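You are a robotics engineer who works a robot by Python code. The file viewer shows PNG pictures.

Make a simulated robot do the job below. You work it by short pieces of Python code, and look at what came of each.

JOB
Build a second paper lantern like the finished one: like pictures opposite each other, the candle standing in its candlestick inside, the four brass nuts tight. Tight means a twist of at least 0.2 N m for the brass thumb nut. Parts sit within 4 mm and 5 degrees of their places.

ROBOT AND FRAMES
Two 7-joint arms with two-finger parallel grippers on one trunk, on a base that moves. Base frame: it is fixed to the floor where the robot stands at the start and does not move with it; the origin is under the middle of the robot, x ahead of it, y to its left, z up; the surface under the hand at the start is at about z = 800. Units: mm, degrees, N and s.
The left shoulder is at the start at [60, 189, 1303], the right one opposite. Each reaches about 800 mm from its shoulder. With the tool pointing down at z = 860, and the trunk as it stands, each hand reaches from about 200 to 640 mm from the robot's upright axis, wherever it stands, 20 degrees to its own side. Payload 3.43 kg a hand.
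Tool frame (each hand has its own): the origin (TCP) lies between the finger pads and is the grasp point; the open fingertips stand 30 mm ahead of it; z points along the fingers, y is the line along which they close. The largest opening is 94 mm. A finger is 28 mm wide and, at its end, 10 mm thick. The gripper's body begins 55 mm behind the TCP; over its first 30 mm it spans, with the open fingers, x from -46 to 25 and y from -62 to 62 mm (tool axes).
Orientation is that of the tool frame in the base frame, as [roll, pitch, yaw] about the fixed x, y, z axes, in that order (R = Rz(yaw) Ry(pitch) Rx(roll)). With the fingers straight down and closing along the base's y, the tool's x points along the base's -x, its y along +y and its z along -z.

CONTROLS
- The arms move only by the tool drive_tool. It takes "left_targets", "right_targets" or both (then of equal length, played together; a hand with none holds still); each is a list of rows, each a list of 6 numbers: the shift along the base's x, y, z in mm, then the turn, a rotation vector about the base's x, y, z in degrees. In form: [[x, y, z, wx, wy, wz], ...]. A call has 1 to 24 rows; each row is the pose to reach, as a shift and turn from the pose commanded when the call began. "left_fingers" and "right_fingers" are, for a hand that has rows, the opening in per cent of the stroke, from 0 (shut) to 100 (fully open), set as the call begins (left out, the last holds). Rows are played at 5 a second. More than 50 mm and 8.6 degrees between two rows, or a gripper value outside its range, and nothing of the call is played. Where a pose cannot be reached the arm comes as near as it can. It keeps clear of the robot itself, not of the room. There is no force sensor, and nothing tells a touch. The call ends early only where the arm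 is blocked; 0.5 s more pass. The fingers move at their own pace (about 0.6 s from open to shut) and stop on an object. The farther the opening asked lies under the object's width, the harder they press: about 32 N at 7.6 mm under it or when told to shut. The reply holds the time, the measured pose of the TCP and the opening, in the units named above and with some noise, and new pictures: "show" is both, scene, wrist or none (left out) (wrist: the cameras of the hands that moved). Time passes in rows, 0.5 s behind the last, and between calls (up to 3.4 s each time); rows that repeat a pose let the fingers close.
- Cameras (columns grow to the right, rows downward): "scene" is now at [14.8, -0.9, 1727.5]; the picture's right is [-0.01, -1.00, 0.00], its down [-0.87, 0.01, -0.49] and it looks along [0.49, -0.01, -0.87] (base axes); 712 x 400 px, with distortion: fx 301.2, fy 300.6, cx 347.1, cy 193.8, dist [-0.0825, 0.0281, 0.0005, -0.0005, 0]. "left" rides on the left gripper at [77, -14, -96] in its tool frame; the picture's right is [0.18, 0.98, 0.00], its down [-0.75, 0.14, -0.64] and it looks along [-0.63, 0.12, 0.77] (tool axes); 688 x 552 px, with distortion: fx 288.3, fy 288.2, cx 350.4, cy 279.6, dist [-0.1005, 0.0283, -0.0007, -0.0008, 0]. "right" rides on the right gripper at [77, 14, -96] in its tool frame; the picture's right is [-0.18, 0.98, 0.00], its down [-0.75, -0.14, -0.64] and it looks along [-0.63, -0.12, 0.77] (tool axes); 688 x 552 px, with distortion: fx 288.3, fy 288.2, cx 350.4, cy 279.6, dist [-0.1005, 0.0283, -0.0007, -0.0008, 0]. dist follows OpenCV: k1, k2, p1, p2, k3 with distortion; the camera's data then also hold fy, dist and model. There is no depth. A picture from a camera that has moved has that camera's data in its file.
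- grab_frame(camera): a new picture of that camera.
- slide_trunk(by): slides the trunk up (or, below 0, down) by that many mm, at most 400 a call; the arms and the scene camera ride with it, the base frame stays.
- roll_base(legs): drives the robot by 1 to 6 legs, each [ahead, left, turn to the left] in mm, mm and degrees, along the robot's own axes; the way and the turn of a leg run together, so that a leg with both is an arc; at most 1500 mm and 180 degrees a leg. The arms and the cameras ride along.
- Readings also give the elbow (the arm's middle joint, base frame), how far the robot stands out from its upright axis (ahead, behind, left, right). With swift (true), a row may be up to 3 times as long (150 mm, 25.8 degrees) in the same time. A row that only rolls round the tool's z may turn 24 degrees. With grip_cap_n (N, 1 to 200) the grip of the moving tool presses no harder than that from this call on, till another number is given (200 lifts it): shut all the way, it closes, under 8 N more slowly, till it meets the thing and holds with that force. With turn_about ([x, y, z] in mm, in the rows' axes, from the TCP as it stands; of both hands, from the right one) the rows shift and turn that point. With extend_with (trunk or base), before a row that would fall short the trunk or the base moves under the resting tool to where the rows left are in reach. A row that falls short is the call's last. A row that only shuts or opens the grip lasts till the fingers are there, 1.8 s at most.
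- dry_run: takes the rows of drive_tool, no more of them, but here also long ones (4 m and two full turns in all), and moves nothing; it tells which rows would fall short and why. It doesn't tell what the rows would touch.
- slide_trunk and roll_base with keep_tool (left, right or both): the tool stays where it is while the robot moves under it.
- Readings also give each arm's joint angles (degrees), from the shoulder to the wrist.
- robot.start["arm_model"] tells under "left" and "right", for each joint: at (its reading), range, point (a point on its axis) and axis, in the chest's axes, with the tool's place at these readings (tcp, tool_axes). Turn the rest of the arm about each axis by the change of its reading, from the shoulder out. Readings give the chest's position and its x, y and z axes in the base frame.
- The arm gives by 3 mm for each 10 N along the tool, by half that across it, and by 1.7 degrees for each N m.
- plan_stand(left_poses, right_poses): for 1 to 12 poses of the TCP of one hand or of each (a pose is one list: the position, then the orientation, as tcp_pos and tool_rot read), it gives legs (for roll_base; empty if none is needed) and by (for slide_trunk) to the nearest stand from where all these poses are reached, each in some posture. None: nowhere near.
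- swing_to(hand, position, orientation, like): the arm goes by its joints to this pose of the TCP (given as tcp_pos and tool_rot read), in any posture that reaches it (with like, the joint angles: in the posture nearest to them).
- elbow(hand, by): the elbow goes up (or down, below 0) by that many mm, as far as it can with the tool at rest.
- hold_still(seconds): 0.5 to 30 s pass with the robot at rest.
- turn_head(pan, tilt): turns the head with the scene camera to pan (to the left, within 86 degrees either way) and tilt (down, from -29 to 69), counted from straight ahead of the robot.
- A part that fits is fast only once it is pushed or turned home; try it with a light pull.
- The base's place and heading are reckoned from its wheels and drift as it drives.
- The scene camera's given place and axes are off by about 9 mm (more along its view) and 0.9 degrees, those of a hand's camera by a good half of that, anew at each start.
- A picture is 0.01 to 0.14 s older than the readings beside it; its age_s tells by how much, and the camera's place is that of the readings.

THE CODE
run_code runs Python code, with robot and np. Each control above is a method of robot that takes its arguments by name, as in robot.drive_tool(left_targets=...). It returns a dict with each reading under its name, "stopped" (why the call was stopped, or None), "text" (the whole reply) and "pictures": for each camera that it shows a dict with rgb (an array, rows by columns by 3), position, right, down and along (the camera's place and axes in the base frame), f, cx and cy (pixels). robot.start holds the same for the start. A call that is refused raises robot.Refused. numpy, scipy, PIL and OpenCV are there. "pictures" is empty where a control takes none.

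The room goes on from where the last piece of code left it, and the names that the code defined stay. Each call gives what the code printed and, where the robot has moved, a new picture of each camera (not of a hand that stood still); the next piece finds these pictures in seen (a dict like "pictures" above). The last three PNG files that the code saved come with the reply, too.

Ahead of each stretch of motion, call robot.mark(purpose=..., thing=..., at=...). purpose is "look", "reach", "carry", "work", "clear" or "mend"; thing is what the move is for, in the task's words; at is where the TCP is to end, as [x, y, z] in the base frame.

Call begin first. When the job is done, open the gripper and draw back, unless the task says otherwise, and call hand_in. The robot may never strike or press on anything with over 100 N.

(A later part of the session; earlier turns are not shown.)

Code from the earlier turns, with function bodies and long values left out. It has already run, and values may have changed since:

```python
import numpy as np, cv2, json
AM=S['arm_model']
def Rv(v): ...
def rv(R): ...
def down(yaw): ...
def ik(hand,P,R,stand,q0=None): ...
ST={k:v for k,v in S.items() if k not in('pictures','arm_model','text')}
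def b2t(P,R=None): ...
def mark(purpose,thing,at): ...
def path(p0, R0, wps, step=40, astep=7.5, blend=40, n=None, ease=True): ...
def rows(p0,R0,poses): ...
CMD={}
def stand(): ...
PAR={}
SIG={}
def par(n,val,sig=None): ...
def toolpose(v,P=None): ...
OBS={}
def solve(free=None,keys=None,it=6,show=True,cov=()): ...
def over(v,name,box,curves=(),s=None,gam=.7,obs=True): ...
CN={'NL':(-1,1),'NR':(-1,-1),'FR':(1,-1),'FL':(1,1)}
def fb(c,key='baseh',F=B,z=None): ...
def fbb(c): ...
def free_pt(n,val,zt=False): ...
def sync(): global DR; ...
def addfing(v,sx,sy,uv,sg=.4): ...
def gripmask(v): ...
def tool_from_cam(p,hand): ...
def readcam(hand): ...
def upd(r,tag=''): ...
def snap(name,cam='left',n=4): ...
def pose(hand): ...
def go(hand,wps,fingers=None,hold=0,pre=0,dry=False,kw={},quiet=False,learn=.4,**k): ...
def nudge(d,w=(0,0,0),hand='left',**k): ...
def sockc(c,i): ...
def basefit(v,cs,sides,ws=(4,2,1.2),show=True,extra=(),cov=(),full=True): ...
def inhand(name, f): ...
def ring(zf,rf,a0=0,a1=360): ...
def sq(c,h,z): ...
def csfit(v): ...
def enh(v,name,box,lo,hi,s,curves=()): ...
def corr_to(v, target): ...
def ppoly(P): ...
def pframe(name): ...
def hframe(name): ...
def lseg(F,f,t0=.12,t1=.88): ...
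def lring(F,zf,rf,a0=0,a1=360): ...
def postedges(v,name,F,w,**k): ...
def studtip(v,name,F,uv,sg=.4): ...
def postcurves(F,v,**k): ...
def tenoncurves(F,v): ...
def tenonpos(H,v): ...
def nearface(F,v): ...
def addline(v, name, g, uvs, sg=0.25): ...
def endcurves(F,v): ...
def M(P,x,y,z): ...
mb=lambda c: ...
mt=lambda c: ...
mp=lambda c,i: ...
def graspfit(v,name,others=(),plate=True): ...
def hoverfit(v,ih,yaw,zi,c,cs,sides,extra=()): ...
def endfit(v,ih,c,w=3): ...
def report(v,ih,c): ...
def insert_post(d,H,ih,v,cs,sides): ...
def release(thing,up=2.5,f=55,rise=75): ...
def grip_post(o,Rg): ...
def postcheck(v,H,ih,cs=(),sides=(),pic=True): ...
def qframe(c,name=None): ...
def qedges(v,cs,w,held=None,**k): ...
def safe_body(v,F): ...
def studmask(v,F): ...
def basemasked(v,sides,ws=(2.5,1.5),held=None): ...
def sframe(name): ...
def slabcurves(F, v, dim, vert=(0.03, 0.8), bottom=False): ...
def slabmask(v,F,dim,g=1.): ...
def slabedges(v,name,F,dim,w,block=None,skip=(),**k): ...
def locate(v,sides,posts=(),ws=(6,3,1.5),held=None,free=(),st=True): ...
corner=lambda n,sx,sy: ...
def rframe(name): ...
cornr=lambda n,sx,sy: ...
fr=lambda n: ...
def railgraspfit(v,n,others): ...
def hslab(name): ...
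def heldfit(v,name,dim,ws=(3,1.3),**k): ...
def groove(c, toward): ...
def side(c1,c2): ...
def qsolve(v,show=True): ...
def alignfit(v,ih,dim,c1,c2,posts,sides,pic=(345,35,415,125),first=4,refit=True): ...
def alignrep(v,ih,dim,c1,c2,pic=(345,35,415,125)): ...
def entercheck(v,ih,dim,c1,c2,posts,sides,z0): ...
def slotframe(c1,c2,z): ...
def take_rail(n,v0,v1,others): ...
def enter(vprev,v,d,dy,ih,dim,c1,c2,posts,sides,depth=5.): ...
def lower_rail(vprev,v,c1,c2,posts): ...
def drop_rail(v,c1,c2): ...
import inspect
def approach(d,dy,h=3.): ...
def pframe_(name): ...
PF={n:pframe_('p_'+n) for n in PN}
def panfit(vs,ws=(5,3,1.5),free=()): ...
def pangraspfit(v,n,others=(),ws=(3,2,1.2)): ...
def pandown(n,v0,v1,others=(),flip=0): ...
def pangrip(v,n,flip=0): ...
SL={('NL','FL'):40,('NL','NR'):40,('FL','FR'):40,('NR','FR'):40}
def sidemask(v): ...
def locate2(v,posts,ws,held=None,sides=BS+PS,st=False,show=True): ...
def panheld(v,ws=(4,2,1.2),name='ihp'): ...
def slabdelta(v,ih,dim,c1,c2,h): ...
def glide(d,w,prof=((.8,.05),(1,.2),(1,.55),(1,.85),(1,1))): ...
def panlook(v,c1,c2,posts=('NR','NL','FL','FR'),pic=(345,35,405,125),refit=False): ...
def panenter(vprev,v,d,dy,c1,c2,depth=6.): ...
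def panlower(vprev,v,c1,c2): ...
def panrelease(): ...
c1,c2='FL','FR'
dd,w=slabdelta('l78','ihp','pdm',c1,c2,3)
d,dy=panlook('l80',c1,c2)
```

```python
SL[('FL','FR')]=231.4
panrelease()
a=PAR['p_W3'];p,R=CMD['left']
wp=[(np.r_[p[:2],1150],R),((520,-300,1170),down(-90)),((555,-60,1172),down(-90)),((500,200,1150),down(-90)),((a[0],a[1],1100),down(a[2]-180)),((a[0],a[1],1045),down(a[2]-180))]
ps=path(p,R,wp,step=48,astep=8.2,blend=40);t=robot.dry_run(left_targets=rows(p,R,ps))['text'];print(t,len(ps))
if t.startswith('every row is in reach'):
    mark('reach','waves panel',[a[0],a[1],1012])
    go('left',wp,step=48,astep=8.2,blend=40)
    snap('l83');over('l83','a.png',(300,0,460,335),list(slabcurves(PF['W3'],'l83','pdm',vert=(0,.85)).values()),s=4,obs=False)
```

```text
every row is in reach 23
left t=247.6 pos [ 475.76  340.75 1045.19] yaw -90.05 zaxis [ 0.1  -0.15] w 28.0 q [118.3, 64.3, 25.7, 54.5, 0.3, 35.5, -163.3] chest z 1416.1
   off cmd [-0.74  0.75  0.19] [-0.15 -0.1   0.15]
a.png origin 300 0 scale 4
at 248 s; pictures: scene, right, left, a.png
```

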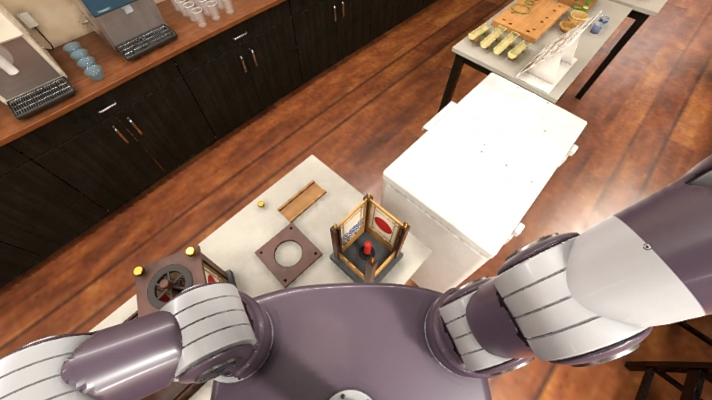

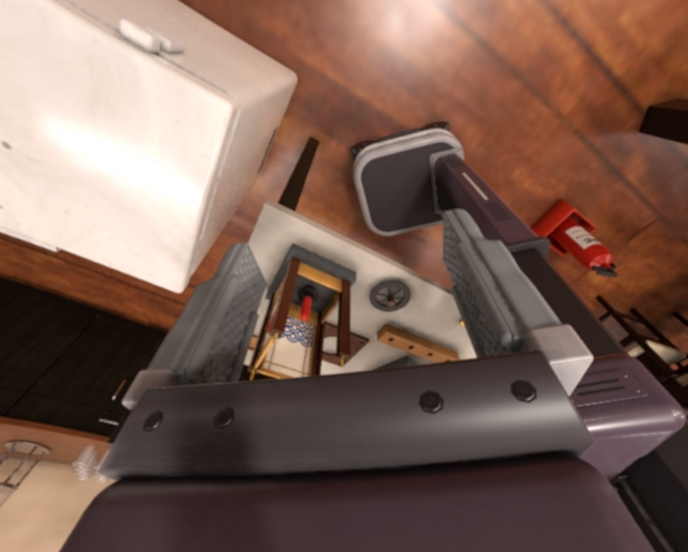

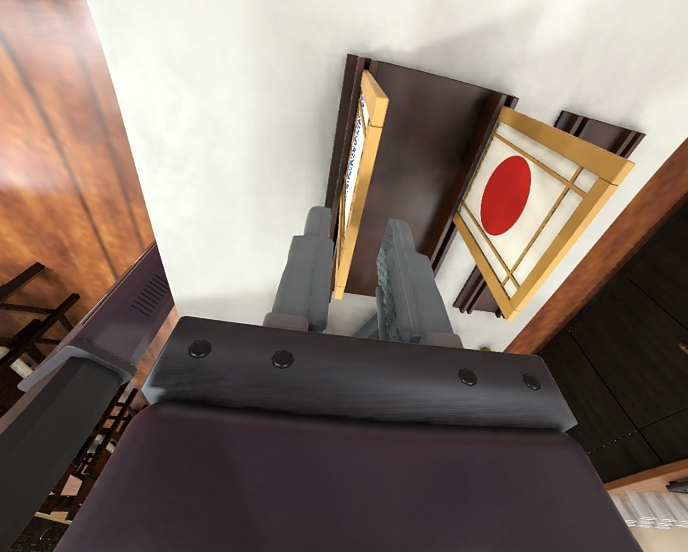

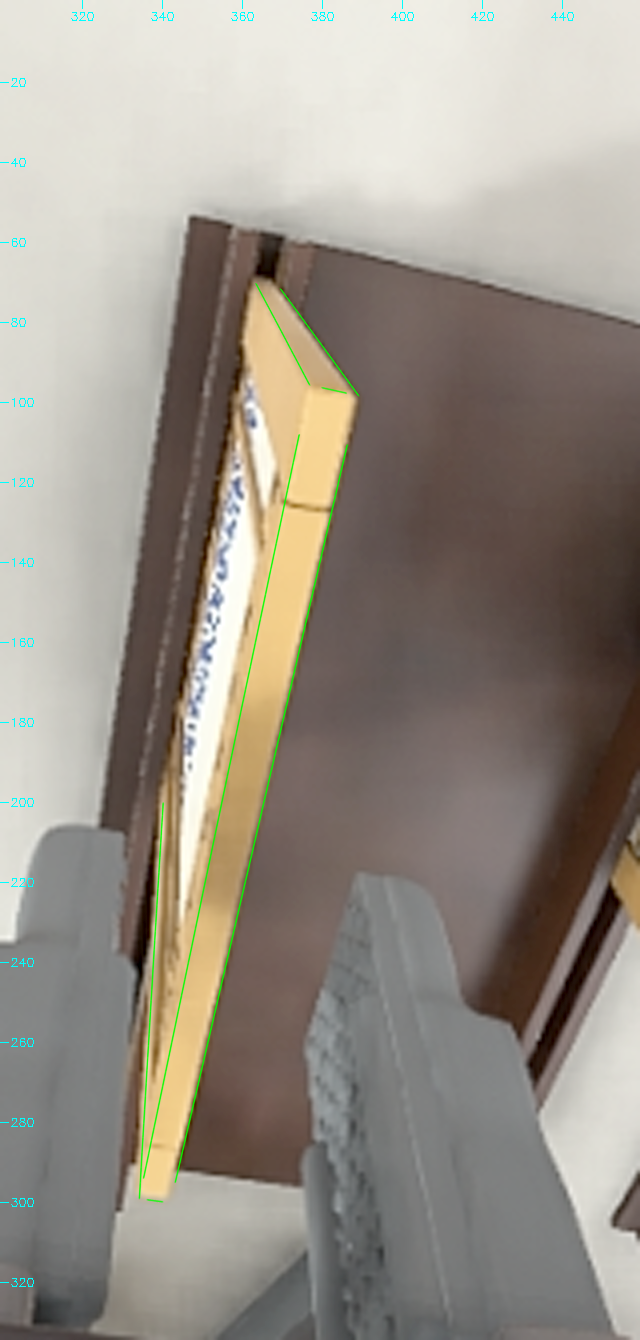

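```python
for w in(3,1.2):
    slabedges('l83','p_W3',PF['W3'],'pdm',w,vert=None);slabedges('l83','p_S4',PF['S4'],'pdm',w,vert=(.05,.8))
    solve(free=lambda q:q in('p_W3','p_S4','v_l83'),keys=lambda k:k[1][:4] in('p_W3','p_S4'),show=False)
print(PAR['p_W3'],PAR['p_S4'],PAR['v_l83'])
o,Rg=pandown('W3','l83','l84',[],flip=180)
o=pangrip('l84','W3')
c1,c2='NL','NR'
m,yw,gap=side(c1,c2);tz=m[2]+27+o[2]+191.4;print(m,yw,gap,tz)
p,R=CMD['left']
mark('carry','waves panel',[m[0],m[1],1082])
wp=[(p+[0,0,130],R),((495,215,1300),down(-90)),((535,60,1338),down(-90)),((535,-130,1338),down(-90)),((440,-350,1330),down(-90)),((m[0]+12,m[1]+20,1315),down(yw)),((m[0],m[1]-1.5,tz),down(yw))]
if 3.8<ST['left_width']<6.5:
    ps=path(p,R,wp,step=46,astep=8.2,blend=45);t=robot.dry_run(left_targets=rows(p,R,ps[::-1][::2][::-1]))['text'];print(t,len(ps))
    if t.startswith('every row is in reach'):
        go('left',wp,step=46,astep=8.2,blend=45)
        d,dy=panlook('l85',c1,c2,refit=True)
```

```text
[476.39 341.14  89.3   -0.54] [616.92 340.86  89.67  -0.1 ] [ 0.37  1.22  0.7   0.09 -0.    0.06]
l84 28 mad 0.40 [ 0.2  -0.37 -0.06  0.01 -0.   -0.05] [('p_W3:t1', -0.3)]
tool [ 477.23  338.67 1010.67] panel in tool [ 2.47 -0.79 14.35] yaw -90.9522979196729 tilt [-0.38 -0.07]
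a.png origin 300 0 scale 4
in tool [ 2.48 -0.82 14.31]
width 4.9
[ 300.06 -518.5  1067.23] -90.15357078783401 131.48404463531952 1299.9409213297859
every row is in reach 27
left t=257.1 pos [ 301.36 -519.65 1299.37] yaw -90.11 zaxis [-0.11  0.02] w 4.7 q [-49.5, 20.2, 17.5, 97.9, 0.1, 44.3, 4.6] chest z 1420.0
   off cmd [ 1.3   0.35 -0.57] [0.02 0.11 0.04]
ihp [ 1.28  0.03 14.32 -0.04  0.1  -0.12] [('ihp:t0', 5, -0.07), ('ihp:t1', 4, -0.02), ('ihp:v1', 18, 0.06), ('ihp:b1', 3, -0.04), ('ihp:b2', 18, 0.04)]
l85 435 mad 0.15 [ 0.92 -0.75  0.7   0.06 -0.03  0.1 ] [('QNL:t2', -1.0), ('QNL:v0', 0.7), ('QNL:v1', -0.7), ('QFL:t3', 0.8), ('QFL:t9', -1.2), ('QFR:t2', -1.0), ('QFR:t4', -0.9), ('QFR:v1', 0.8), ('QFR:v2', -0.7)]
l85 435 mad 0.15 [ 0.69 -0.72  0.82  0.06 -0.02  0.12] [('QNL:t2', -0.9), ('QFL:t3', 0.8), ('QFL:t9', -1.3), ('QFR:t2', -0.9), ('QFR:t4', -0.9), ('QFR:v1', 0.8), ('QFR:v2', -0.7)]
near end: gap -0.81 lat 1.56 h 27.3 | far end: gap 2.00 lat 2.34 h 27.0 roll 0.12
a.png origin 345 35 scale 9
b.png origin 345 35 scale 9
d [ -1.95  -1.38 -27.15] dyaw -0.34
at 257 s; pictures: scene, left, a.png, b.png
```

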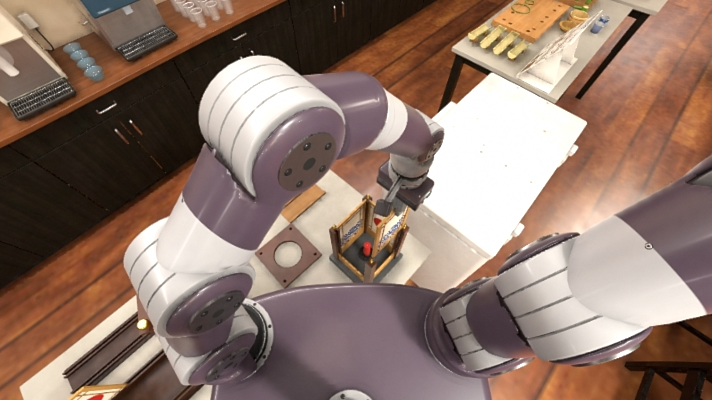

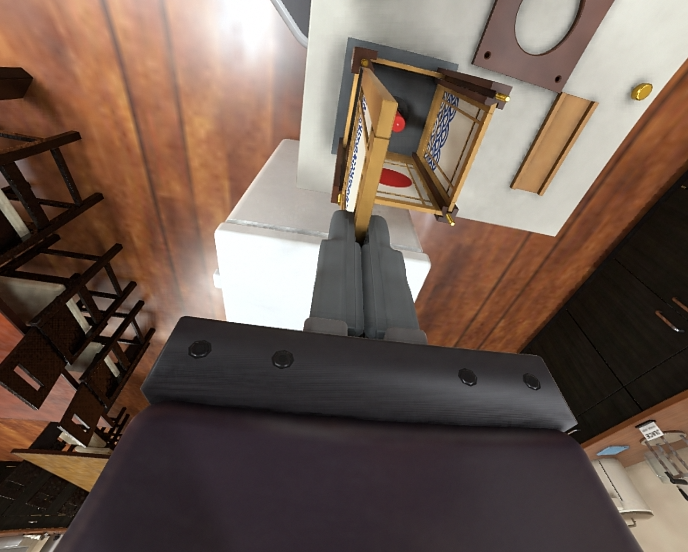

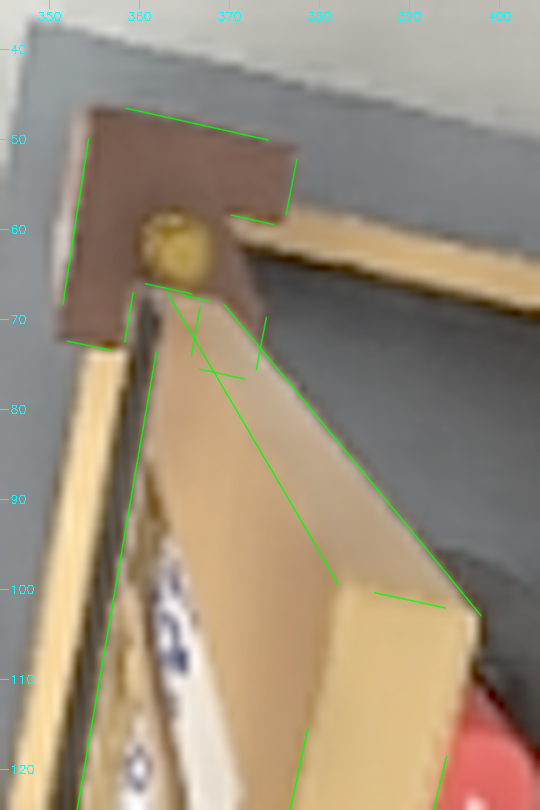

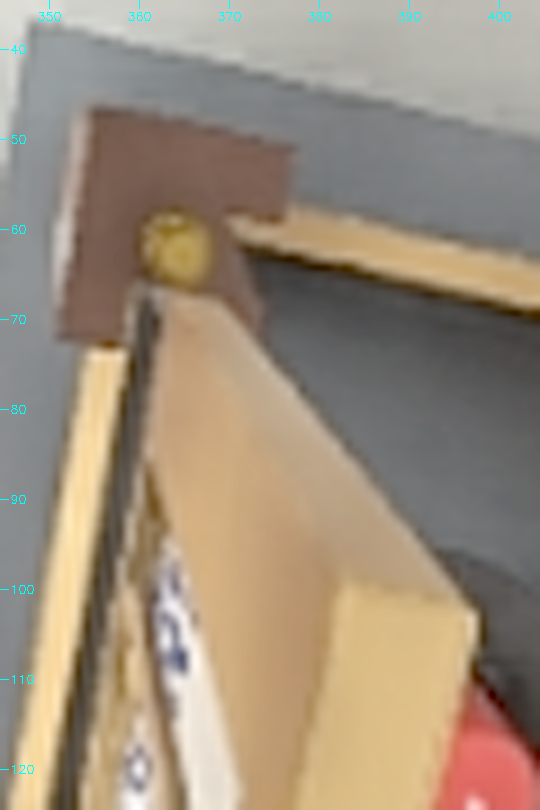

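```python
def qreset(keepviews,sig=(.8,.8,.2,.3,.3,.6)):
    for k in[q for q in OBS if q[1][0]=='Q' and q[0] not in keepviews]: del OBS[k]
    for c in CN: par('Q'+c,PAR['Q'+c].copy(),list(sig))
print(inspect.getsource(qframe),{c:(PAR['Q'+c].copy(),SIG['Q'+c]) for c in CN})
qreset(['l85'])
for i in range(2):
    locate2('l85',CN,(1.5,),slabmask('l85',hslab('ihp'),'pdm',1.0),show=False);qsolve('l85',show=i==1)
d,dy=alignrep('l85','ihp','pdm',c1,c2,None)
dd,w=slabdelta('l85','ihp','pdm',c1,c2,3);print(dd,w)
glide(dd,w);d,dy=panlook('l86',c1,c2)
```

```text
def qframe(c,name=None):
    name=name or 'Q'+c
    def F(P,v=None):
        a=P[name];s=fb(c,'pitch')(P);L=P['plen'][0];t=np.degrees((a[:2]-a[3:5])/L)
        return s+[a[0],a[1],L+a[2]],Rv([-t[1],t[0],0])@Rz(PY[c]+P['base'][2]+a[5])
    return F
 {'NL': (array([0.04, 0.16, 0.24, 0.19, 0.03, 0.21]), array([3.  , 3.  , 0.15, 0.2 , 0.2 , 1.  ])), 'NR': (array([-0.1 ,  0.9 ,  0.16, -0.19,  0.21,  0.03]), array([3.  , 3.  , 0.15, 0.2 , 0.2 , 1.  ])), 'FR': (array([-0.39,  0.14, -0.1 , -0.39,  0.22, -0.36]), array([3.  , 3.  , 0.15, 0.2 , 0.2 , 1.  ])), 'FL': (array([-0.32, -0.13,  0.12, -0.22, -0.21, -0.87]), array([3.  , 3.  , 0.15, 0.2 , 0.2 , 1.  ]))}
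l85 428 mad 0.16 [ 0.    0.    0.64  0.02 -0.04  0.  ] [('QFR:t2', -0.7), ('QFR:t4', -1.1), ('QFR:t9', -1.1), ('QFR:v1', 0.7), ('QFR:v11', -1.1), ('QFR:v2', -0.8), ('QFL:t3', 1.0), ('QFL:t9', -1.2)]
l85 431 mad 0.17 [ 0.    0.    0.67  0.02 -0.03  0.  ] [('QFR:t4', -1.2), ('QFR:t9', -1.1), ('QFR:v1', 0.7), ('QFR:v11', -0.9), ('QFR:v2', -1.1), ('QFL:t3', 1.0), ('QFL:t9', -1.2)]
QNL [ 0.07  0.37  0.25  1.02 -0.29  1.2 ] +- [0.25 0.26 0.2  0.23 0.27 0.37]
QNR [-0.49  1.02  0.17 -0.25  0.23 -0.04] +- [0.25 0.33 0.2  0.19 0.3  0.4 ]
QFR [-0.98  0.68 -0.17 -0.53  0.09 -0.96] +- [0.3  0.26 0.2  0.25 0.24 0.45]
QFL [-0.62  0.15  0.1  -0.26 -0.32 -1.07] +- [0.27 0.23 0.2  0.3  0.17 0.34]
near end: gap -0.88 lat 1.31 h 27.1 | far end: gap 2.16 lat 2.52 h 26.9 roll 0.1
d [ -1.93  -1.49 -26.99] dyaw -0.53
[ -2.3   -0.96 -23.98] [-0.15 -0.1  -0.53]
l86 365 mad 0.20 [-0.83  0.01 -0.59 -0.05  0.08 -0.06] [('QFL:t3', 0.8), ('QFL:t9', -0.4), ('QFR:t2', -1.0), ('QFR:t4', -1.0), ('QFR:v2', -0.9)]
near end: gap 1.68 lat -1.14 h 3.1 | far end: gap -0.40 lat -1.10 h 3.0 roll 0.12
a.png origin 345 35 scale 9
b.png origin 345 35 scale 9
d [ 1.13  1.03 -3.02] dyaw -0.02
at 259 s; pictures: scene, left, a.png, b.png
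```

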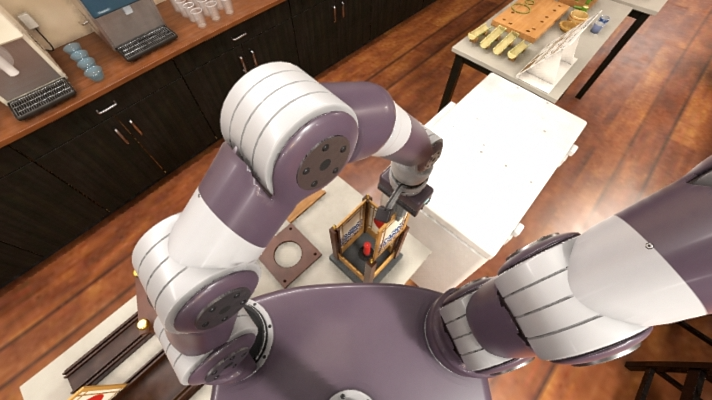

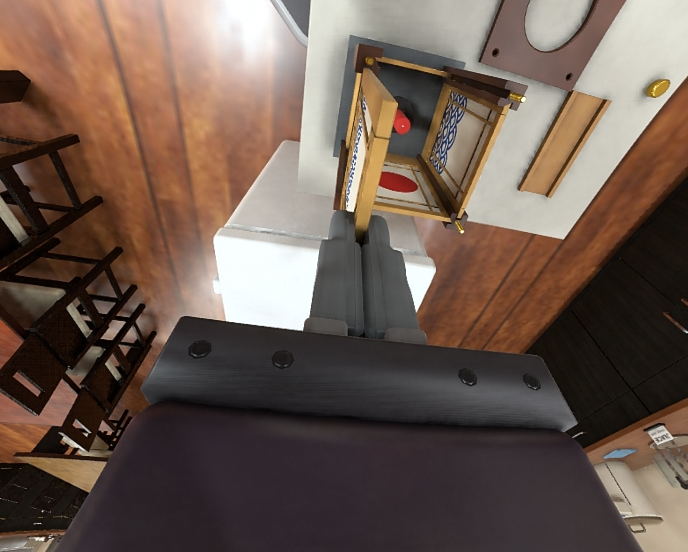

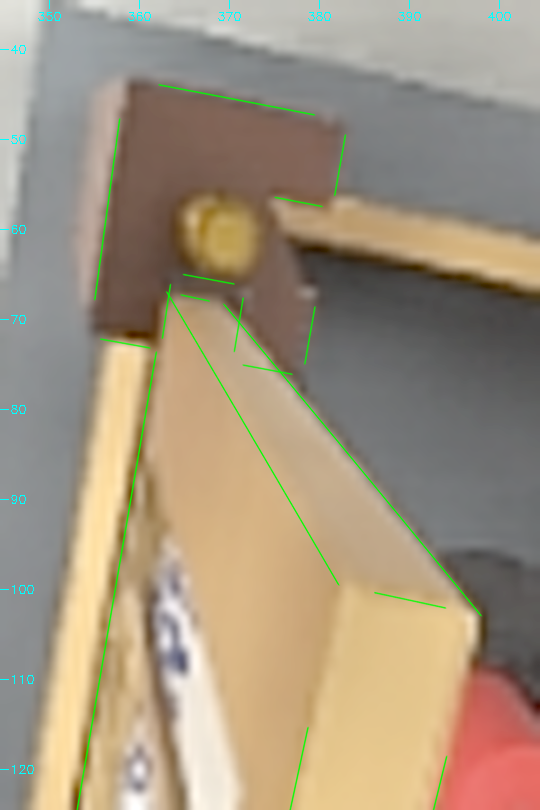

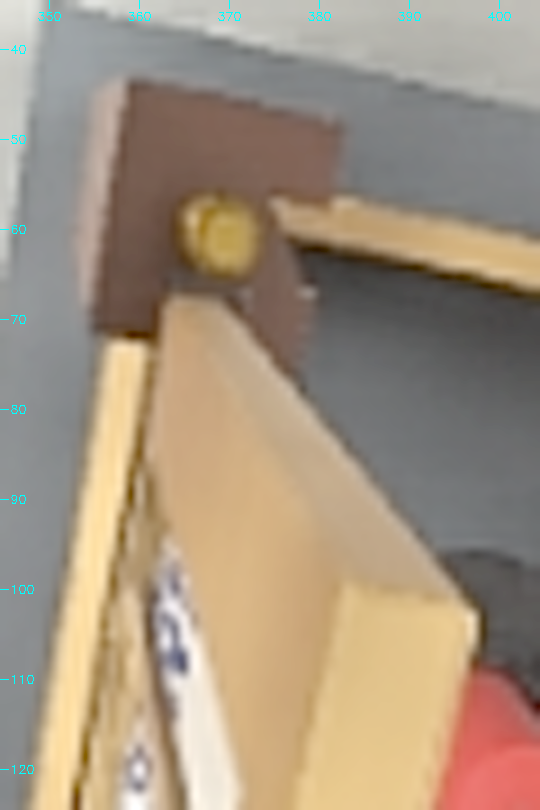

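```python
glide(np.array([.75*d[0],.75*d[1],d[2]+2.2]),np.array([0,0,0.]),((1,1),))
d,dy=panlook('l87',c1,c2)
if np.abs(d[:2]).max()<.8: short,dih=panenter('l87','l88',d,dy,c1,c2)
```

```text
l87 378 mad 0.17 [ 0.22  0.13 -0.36  0.03  0.07 -0.03] [('QNL:v0', 0.7), ('QFL:t3', 1.0), ('QFR:t2', -0.8), ('QFR:t4', -1.0), ('QFR:v1', 0.7), ('QFR:v2', -0.9), ('QFR:v10', 0.7)]
near end: gap 0.29 lat 0.62 h 2.6 | far end: gap 0.99 lat 0.72 h 2.4 roll 0.12
a.png origin 345 35 scale 9
b.png origin 345 35 scale 9
d [-0.67 -0.34 -2.53] dyaw -0.04
l88 361 mad 0.18 [-0.34 -0.7  -0.75  0.01  0.01 -0.08] [('QNL:v0', 0.3), ('QNL:v1', -1.0), ('QFR:t2', -1.1), ('QFR:t4', -1.0), ('QFR:v1', 0.8), ('QFR:v2', -0.9)]
near end: gap 0.51 lat -0.55 h -5.1 | far end: gap 0.77 lat -0.58 h -5.4 roll 0.13
a.png origin 345 35 scale 9
b.png origin 345 35 scale 9
d [ 0.57 -0.14  5.25] dyaw 0.01
ihtmp [ 1.3   0.1  14.15  0.19  0.32 -0.33] [('ihtmp:t0', 5, -0.07), ('ihtmp:t1', 4, -0.02), ('ihtmp:v1', 18, -0.01), ('ihtmp:b2', 18, -0.13)]
short 0.75 in-hand change [ 0.02  0.07 -0.17  0.23  0.21 -0.21]
at 261 s; pictures: scene, left, a.png, b.png
```

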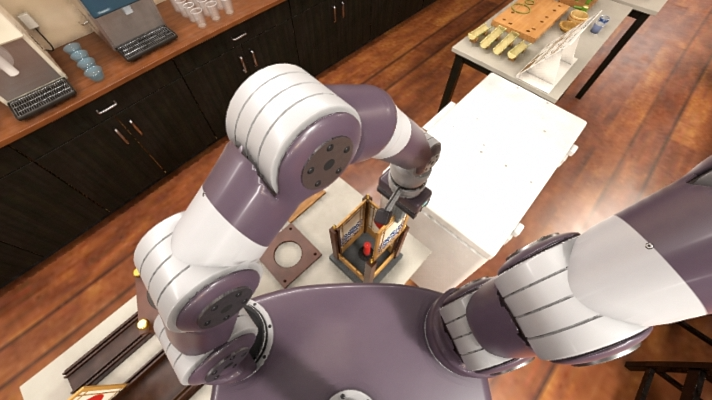

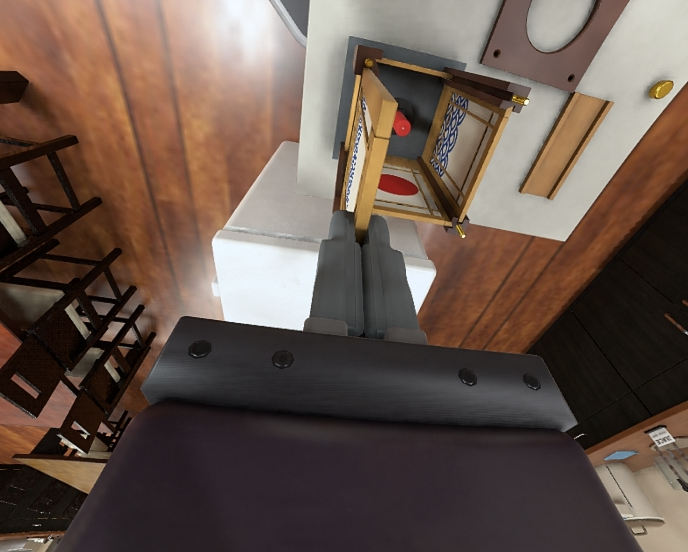

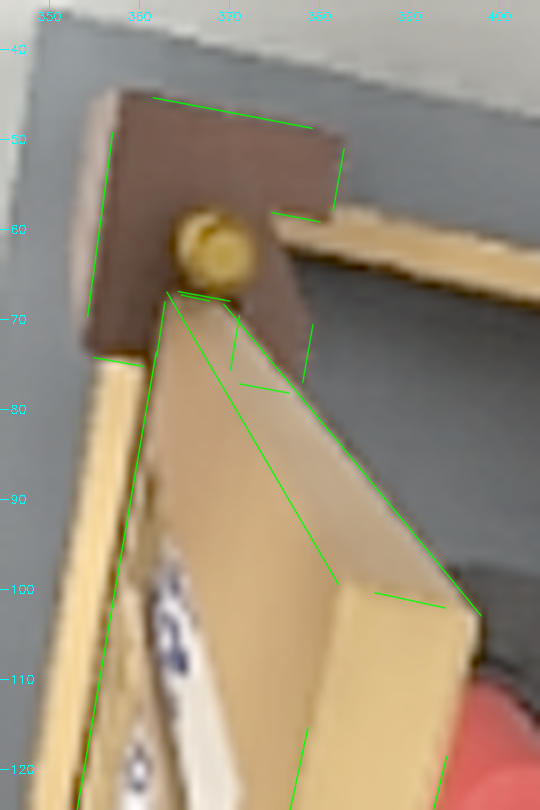

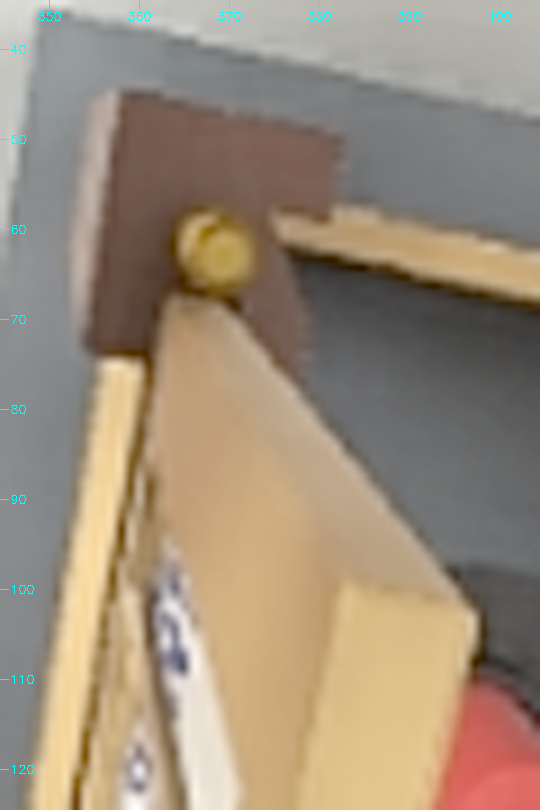

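```python
panlower('l88','l89',c1,c2)
```

```text
None
l89 282 mad 0.23 [-0.48  0.45  0.47 -0.12 -0.03 -0.09] [('QNL:v0', -0.8), ('QNL:v1', 0.7), ('QFR:v1', 1.0), ('QFR:v2', -0.3), ('QFR:v10', -0.8)]
ihp [ 1.22 -0.04 14.3  -0.01  0.04  0.02] [('ihp:t0', 5, -0.06), ('ihp:t1', 4, 0.01), ('ihp:t2', 5, -0.17)]
tool z 1081.1807708567428 target 1080.9831252447914 panel top [ 299.45 -518.27 1066.87] tilt [-0.23  0.13]
a.png origin 300 0 scale 4
at 263 s; pictures: scene, left, a.png
```

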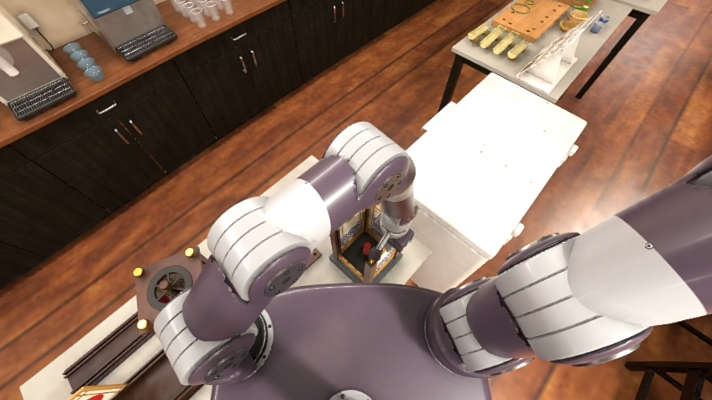

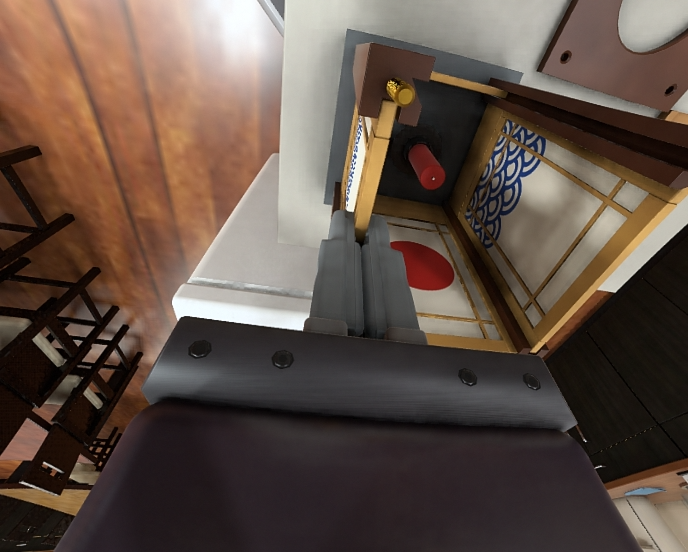

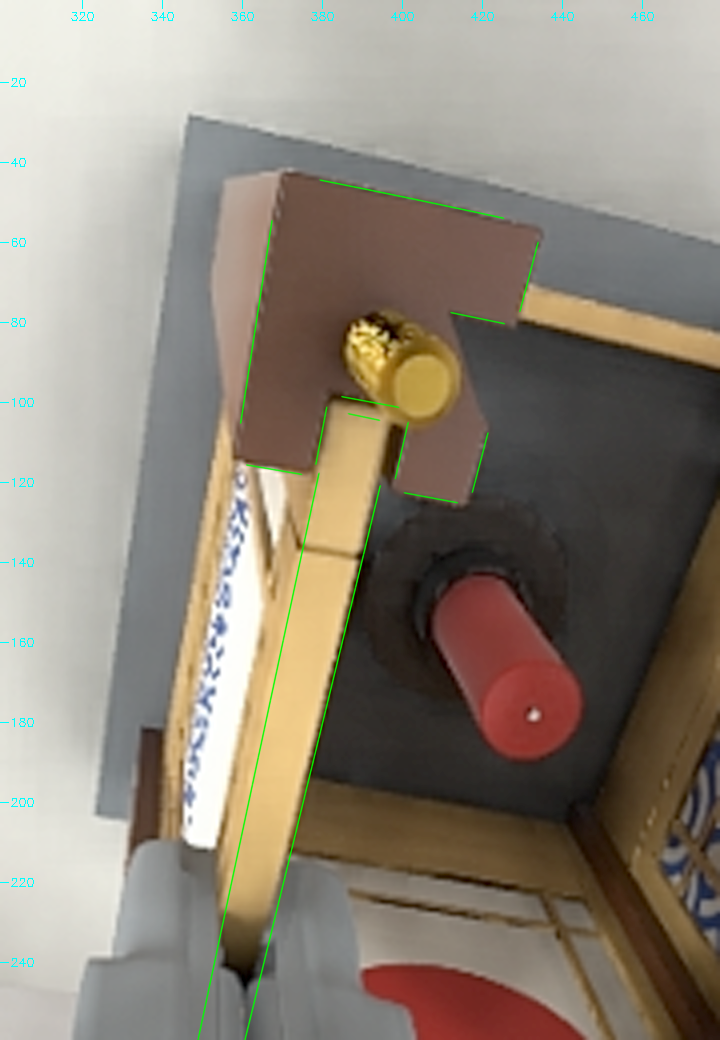

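```python
SL[('NL','NR')]=231.4
panrelease()
a=PAR['p_S4'];p,R=CMD['left']
wp=[(np.r_[p[:2],1152],R),((500,-290,1172),down(-90)),((575,-40,1174),down(-90)),((600,220,1140),down(-90)),((a[0],a[1],1090),down(a[2]-180)),((a[0],a[1],1045),down(a[2]-180))]
ps=path(p,R,wp,step=48,astep=8.2,blend=35);t=robot.dry_run(left_targets=rows(p,R,ps[::-1][::2][::-1]))['text'];print(t,len(ps))
if t.startswith('every row is in reach'):
    mark('reach','sun panel',[a[0],a[1],1012])
    go('left',wp,step=48,astep=8.2,blend=35)
    o,Rg=pangraspfit('l90','S4',[],ws=(6,3,1.2))
```

```text
every row is in reach 24
left t=269.5 pos [ 618.71  340.52 1045.43] yaw -90.16 zaxis [-0.22 -0.14] w 27.8 q [103.9, 101.1, -27.5, 57.2, 0.0, 49.4, -148.8] chest z 1419.9
   off cmd [ 1.79 -0.34  0.43] [-0.14  0.22  0.18]
l90 24 mad 0.42 [-0.04  1.3   0.13  0.01  0.   -0.04] [('p_S4:t2', -1.2)]
tool [ 618.02  343.66 1045.89] panel in tool [-2.67 -0.86 49.59] yaw -90.02268988326122 tilt [-0.29 -0.16]
a.png origin 300 0 scale 4
at 269 s; pictures: scene, right, left, a.png
```

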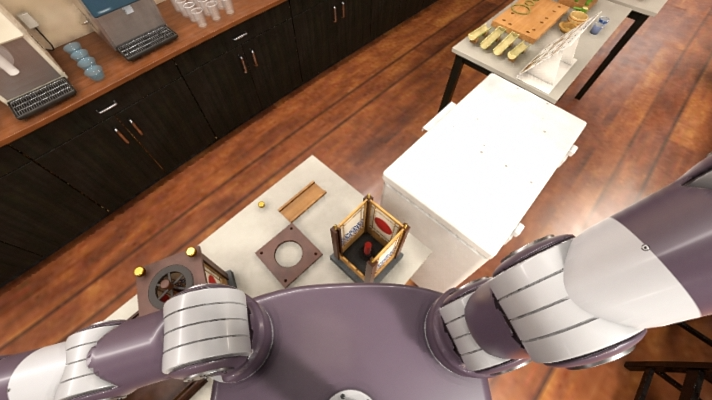

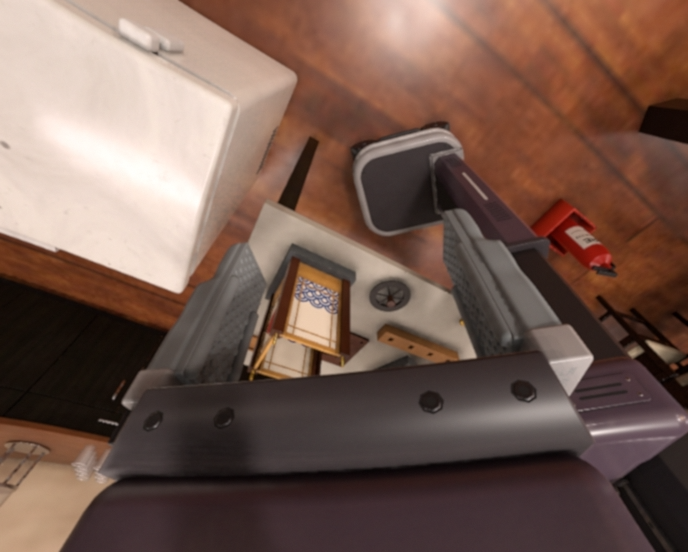

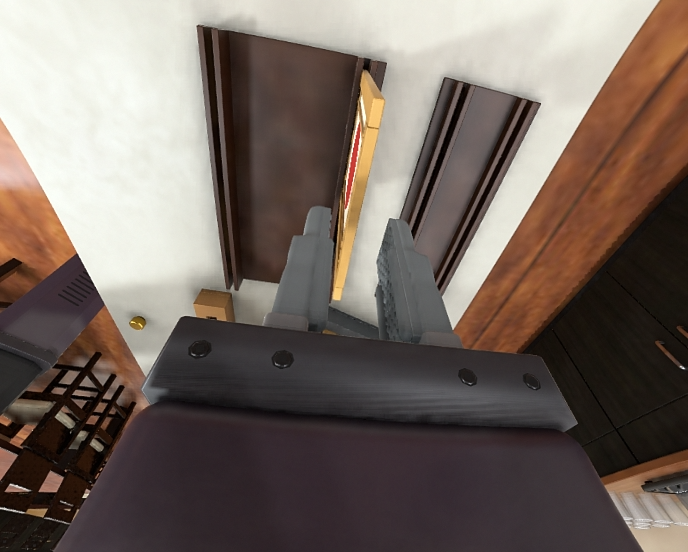

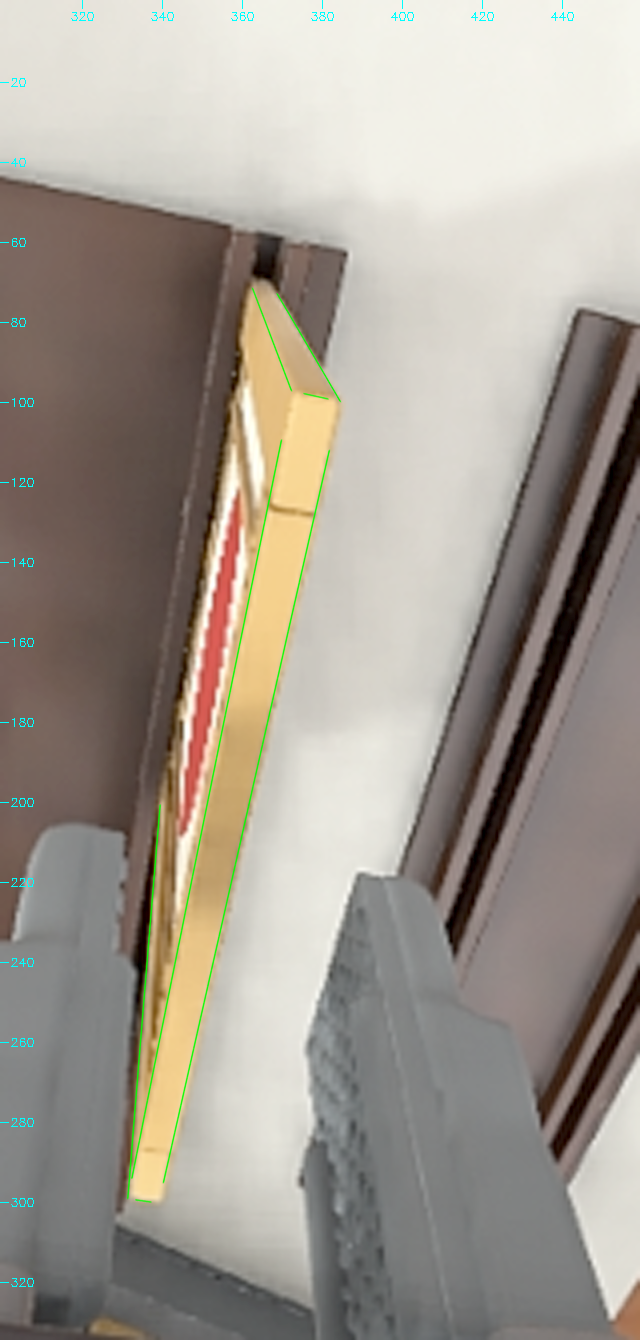

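```python
def pandown(n,v0,v1,others=(),flip=0,gain=.6):
    a=PAR['p_'+n];p,R=toolpose(v0);pc,Rc_=CMD['left']
    go('left',[(pc+np.array([gain*(a[0]-p[0]),gain*(a[1]-p[1]),PAR['pz'][0]+15.5-p[2]]),Rv(gain*rv(down(a[2]-flip)@R.T))@Rc_)],step=16,learn=0,quiet=True)
    return pangraspfit(v1,n,others,ws=(5,2,1.2))
o,Rg=pandown('S4','l90','l91',[],flip=180)
o=pangrip('l91','S4')
c1,c2='NL','FL'
m,yw,gap=side(c1,c2);tz=m[2]+27+o[2]+191.4;print(m,yw,gap,tz,b2t(np.array(ST['left_elbow'])))
p,R=CMD['left']
mark('carry','sun panel',[m[0],m[1],1082])
wp=[(p+[0,0,110],R),((555,240,1280),down(-84)),((540,110,1340),down(-68)),((550,-110,1340),down(-42)),((470,-310,1332),down(-15)),((m[0]+14,m[1]+20,1315),down(yw-2)),((m[0],m[1],tz),down(yw))]
if 3.8<ST['left_width']<6.5:
    ps=path(p,R,wp,step=46,astep=8.2,blend=45);t=robot.dry_run(left_targets=rows(p,R,ps[::-1][::2][::-1]))['text'];print(t,len(ps))
    if t.startswith('every row is in reach'):
        go('left',wp,step=46,astep=8.2,blend=45)
        qreset([])
        d,dy=panlook('l92',c1,c2,refit=True)
```

```text
l91 34 mad 0.19 [ 0.93  0.03 -0.07  0.01 -0.   -0.04] []
tool [ 615.82  340.23 1011.19] panel in tool [ 0.63  1.12 14.87] yaw -90.53776589637991 tilt [-0.11  0.02]
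a.png origin 300 0 scale 4
in tool [ 0.65  1.15 14.93]
width 5.1
[ 370.19 -448.55 1067.17] -0.20053794098791244 131.51559855203777 1300.4977094190483 [ 497.94  146.44 1374.3 ]
every row is in reach 25
left t=278.6 pos [ 369.85 -453.19 1303.71] yaw -0.37 zaxis [-0.09  0.14] w 4.8 q [-38.5, 17.2, 4.8, 121.4, 0.0, 36.8, 83.4] chest z 1419.8
   off cmd [-0.34 -4.65  3.22] [ 0.14  0.09 -0.17]
ihp [-0.63  0.05 14.93 -0.14  0.11 -0.15] [('ihp:t0', 5, -0.06), ('ihp:t1', 3, -0.2), ('ihp:v1', 17, 0.22), ('ihp:b1', 3, -0.15), ('ihp:b2', 15, 0.16)]
l92 387 mad 0.23 [-0.7   1.03 -0.44  0.   -0.02 -0.13] [('QNR:v7', -0.8), ('QNL:t4', -1.0), ('QFL:t6', -0.7), ('QFL:t9', -0.8), ('QFL:v11', -0.8), ('QFR:t2', -0.7), ('QFR:t4', -1.0), ('QFR:t9', -1.2), ('QFR:v10', 0.2)]
l92 387 mad 0.20 [-0.    0.01  0.6  -0.03 -0.04  0.  ] [('QNL:t3', -0.7), ('QFR:t2', -0.8), ('QFR:t4', -0.9), ('QFR:t9', -1.3), ('QFR:v10', 0.3)]
near end: gap 1.39 lat -1.70 h 30.9 | far end: gap -0.32 lat -1.14 h 30.9 roll -0.22
a.png origin 345 35 scale 9
b.png origin 345 35 scale 9
d [ -0.9    1.42 -30.9 ] dyaw -0.25
at 279 s; pictures: scene, right, left, a.png, b.png
```

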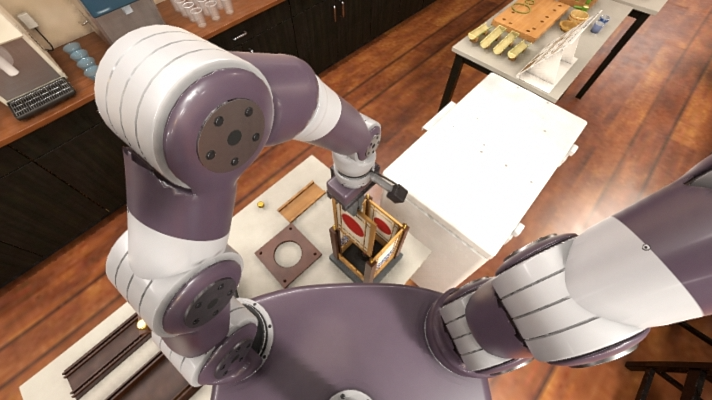

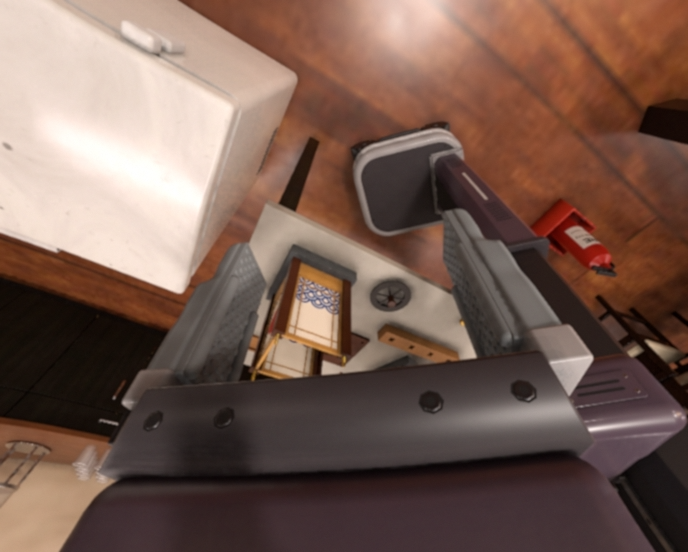

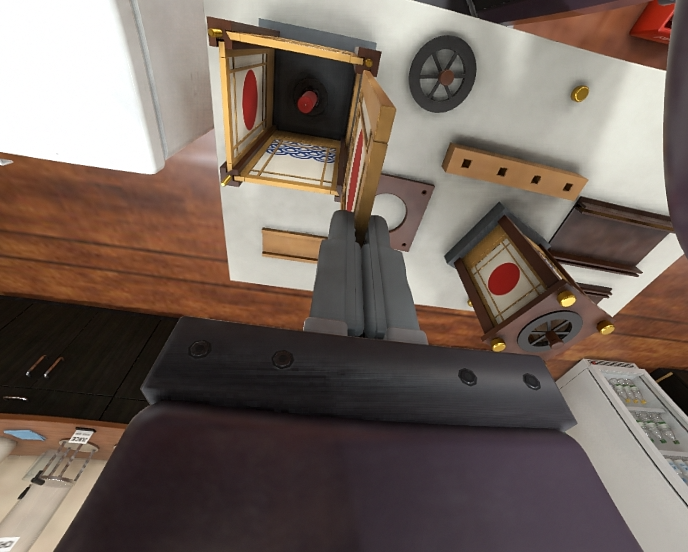

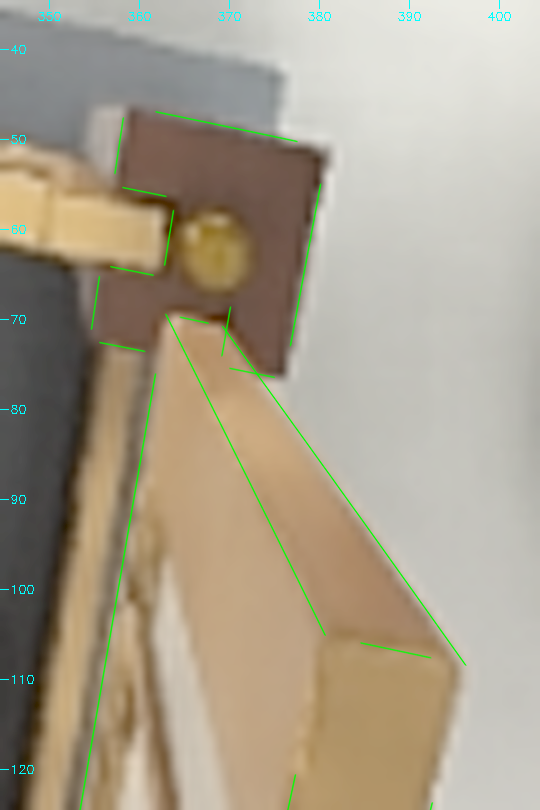

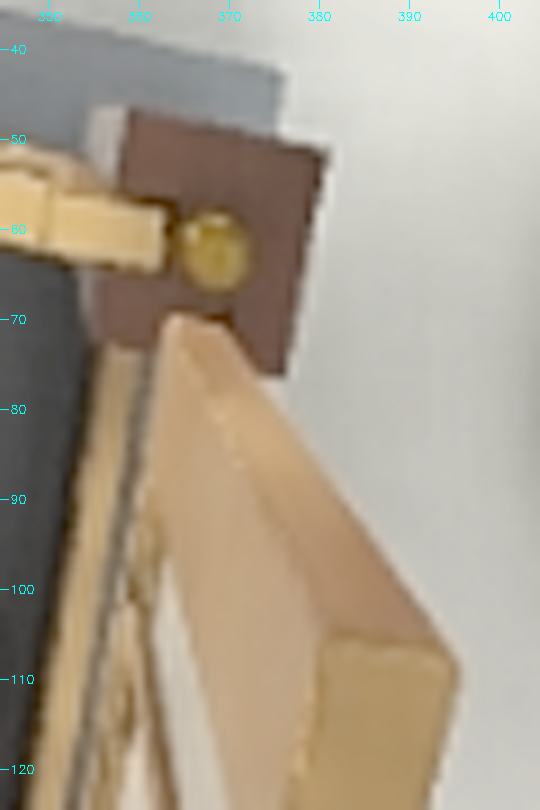

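```python
dd,w=slabdelta('l92','ihp','pdm',c1,c2,3);print(dd,w,PAR['st_3'])
dd[:2]*=.7;w*=.7
glide(dd,w);d,dy=panlook('l93',c1,c2)
```

```text
[ -1.25   2.22 -27.9 ] [-0.22 -0.1  -0.25] [2.3  4.09 0.53]
l93 347 mad 0.18 [-0.69 -1.49 -0.12 -0.05  0.06  0.05] [('QNL:t3', -0.8), ('QNL:t4', -0.9), ('QNL:t5', -0.9), ('QNL:v2', 0.1), ('QFR:t2', -1.0), ('QFR:v2', 0.5), ('QFR:v10', -0.7)]
near end: gap 0.64 lat 1.05 h 0.3 | far end: gap 0.43 lat 1.78 h 0.0 roll -0.07
a.png origin 345 35 scale 9
b.png origin 345 35 scale 9
d [-0.12 -1.41 -0.13] dyaw -0.32
at 281 s; pictures: scene, left, a.png, b.png
```

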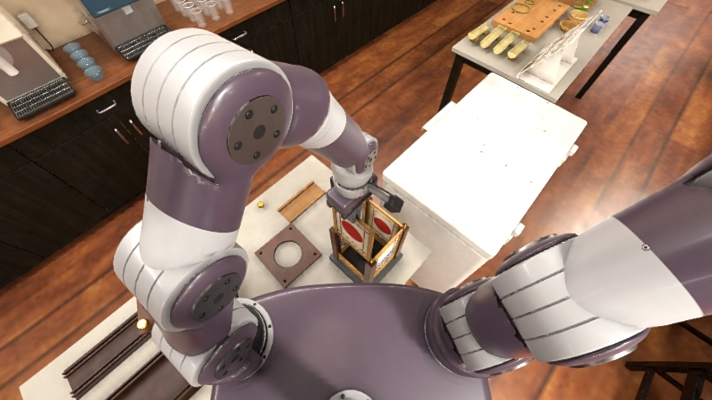

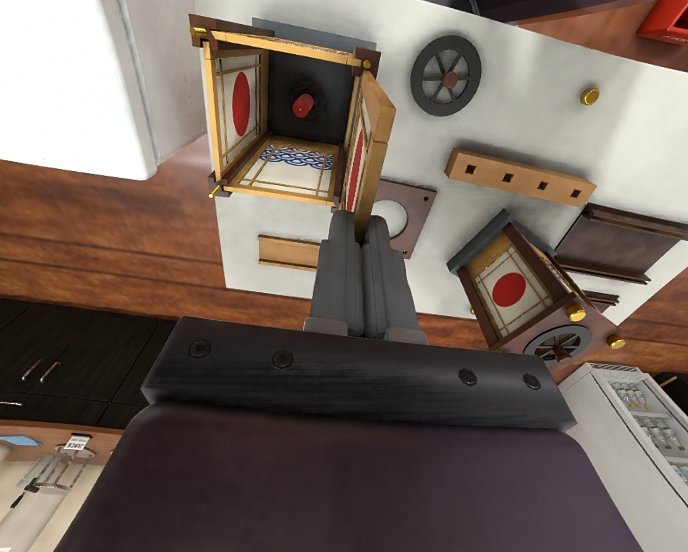

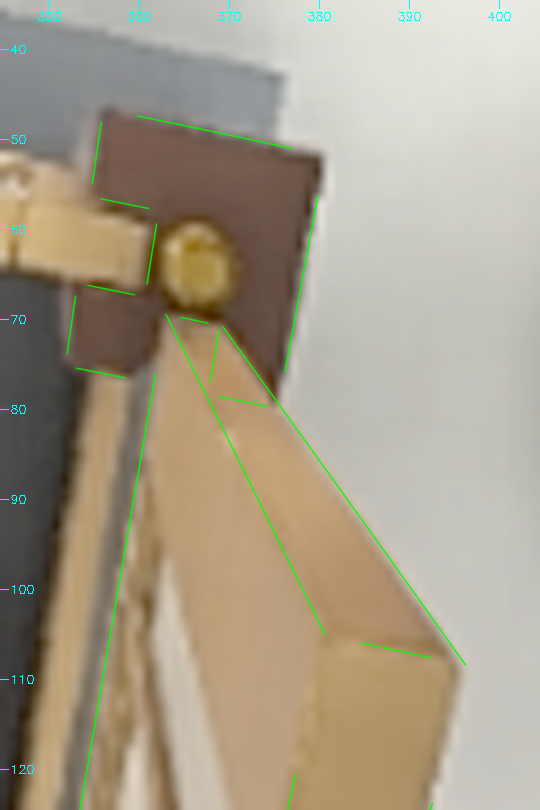

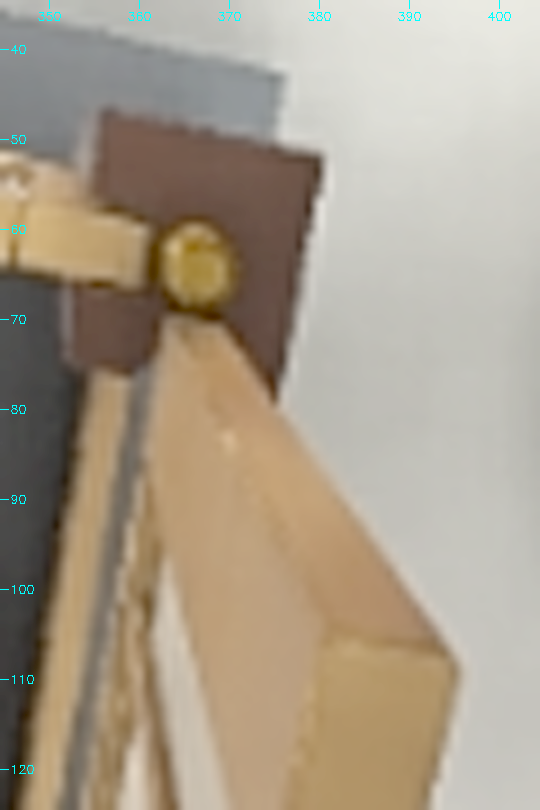

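```python
glide(np.array([.75*d[0],.75*d[1],0.8]),np.array([0,0,dy*.8]),((1,1),))
d,dy=panlook('l94',c1,c2)
if np.abs(d[:2]).max()<.8:
    d[:2]*=.6
    short,dih=panenter('l94','l95',d,dy,c1,c2)
```

```text
l94 345 mad 0.18 [-0.02 -1.08  0.59 -0.03  0.01  0.22] [('QNR:v7', 0.6), ('QNL:t3', -0.7), ('QNL:t4', -0.8), ('QNL:t5', -1.0), ('QFR:t2', -1.2), ('QFR:t4', -0.9), ('QFR:v10', -1.0)]
near end: gap 0.60 lat 1.80 h 1.1 | far end: gap 0.46 lat 1.69 h 0.9 roll -0.26
a.png origin 345 35 scale 9
b.png origin 345 35 scale 9
d [-0.08 -1.74 -0.98] dyaw 0.05
at 281 s; pictures: scene, a.png, b.png
```

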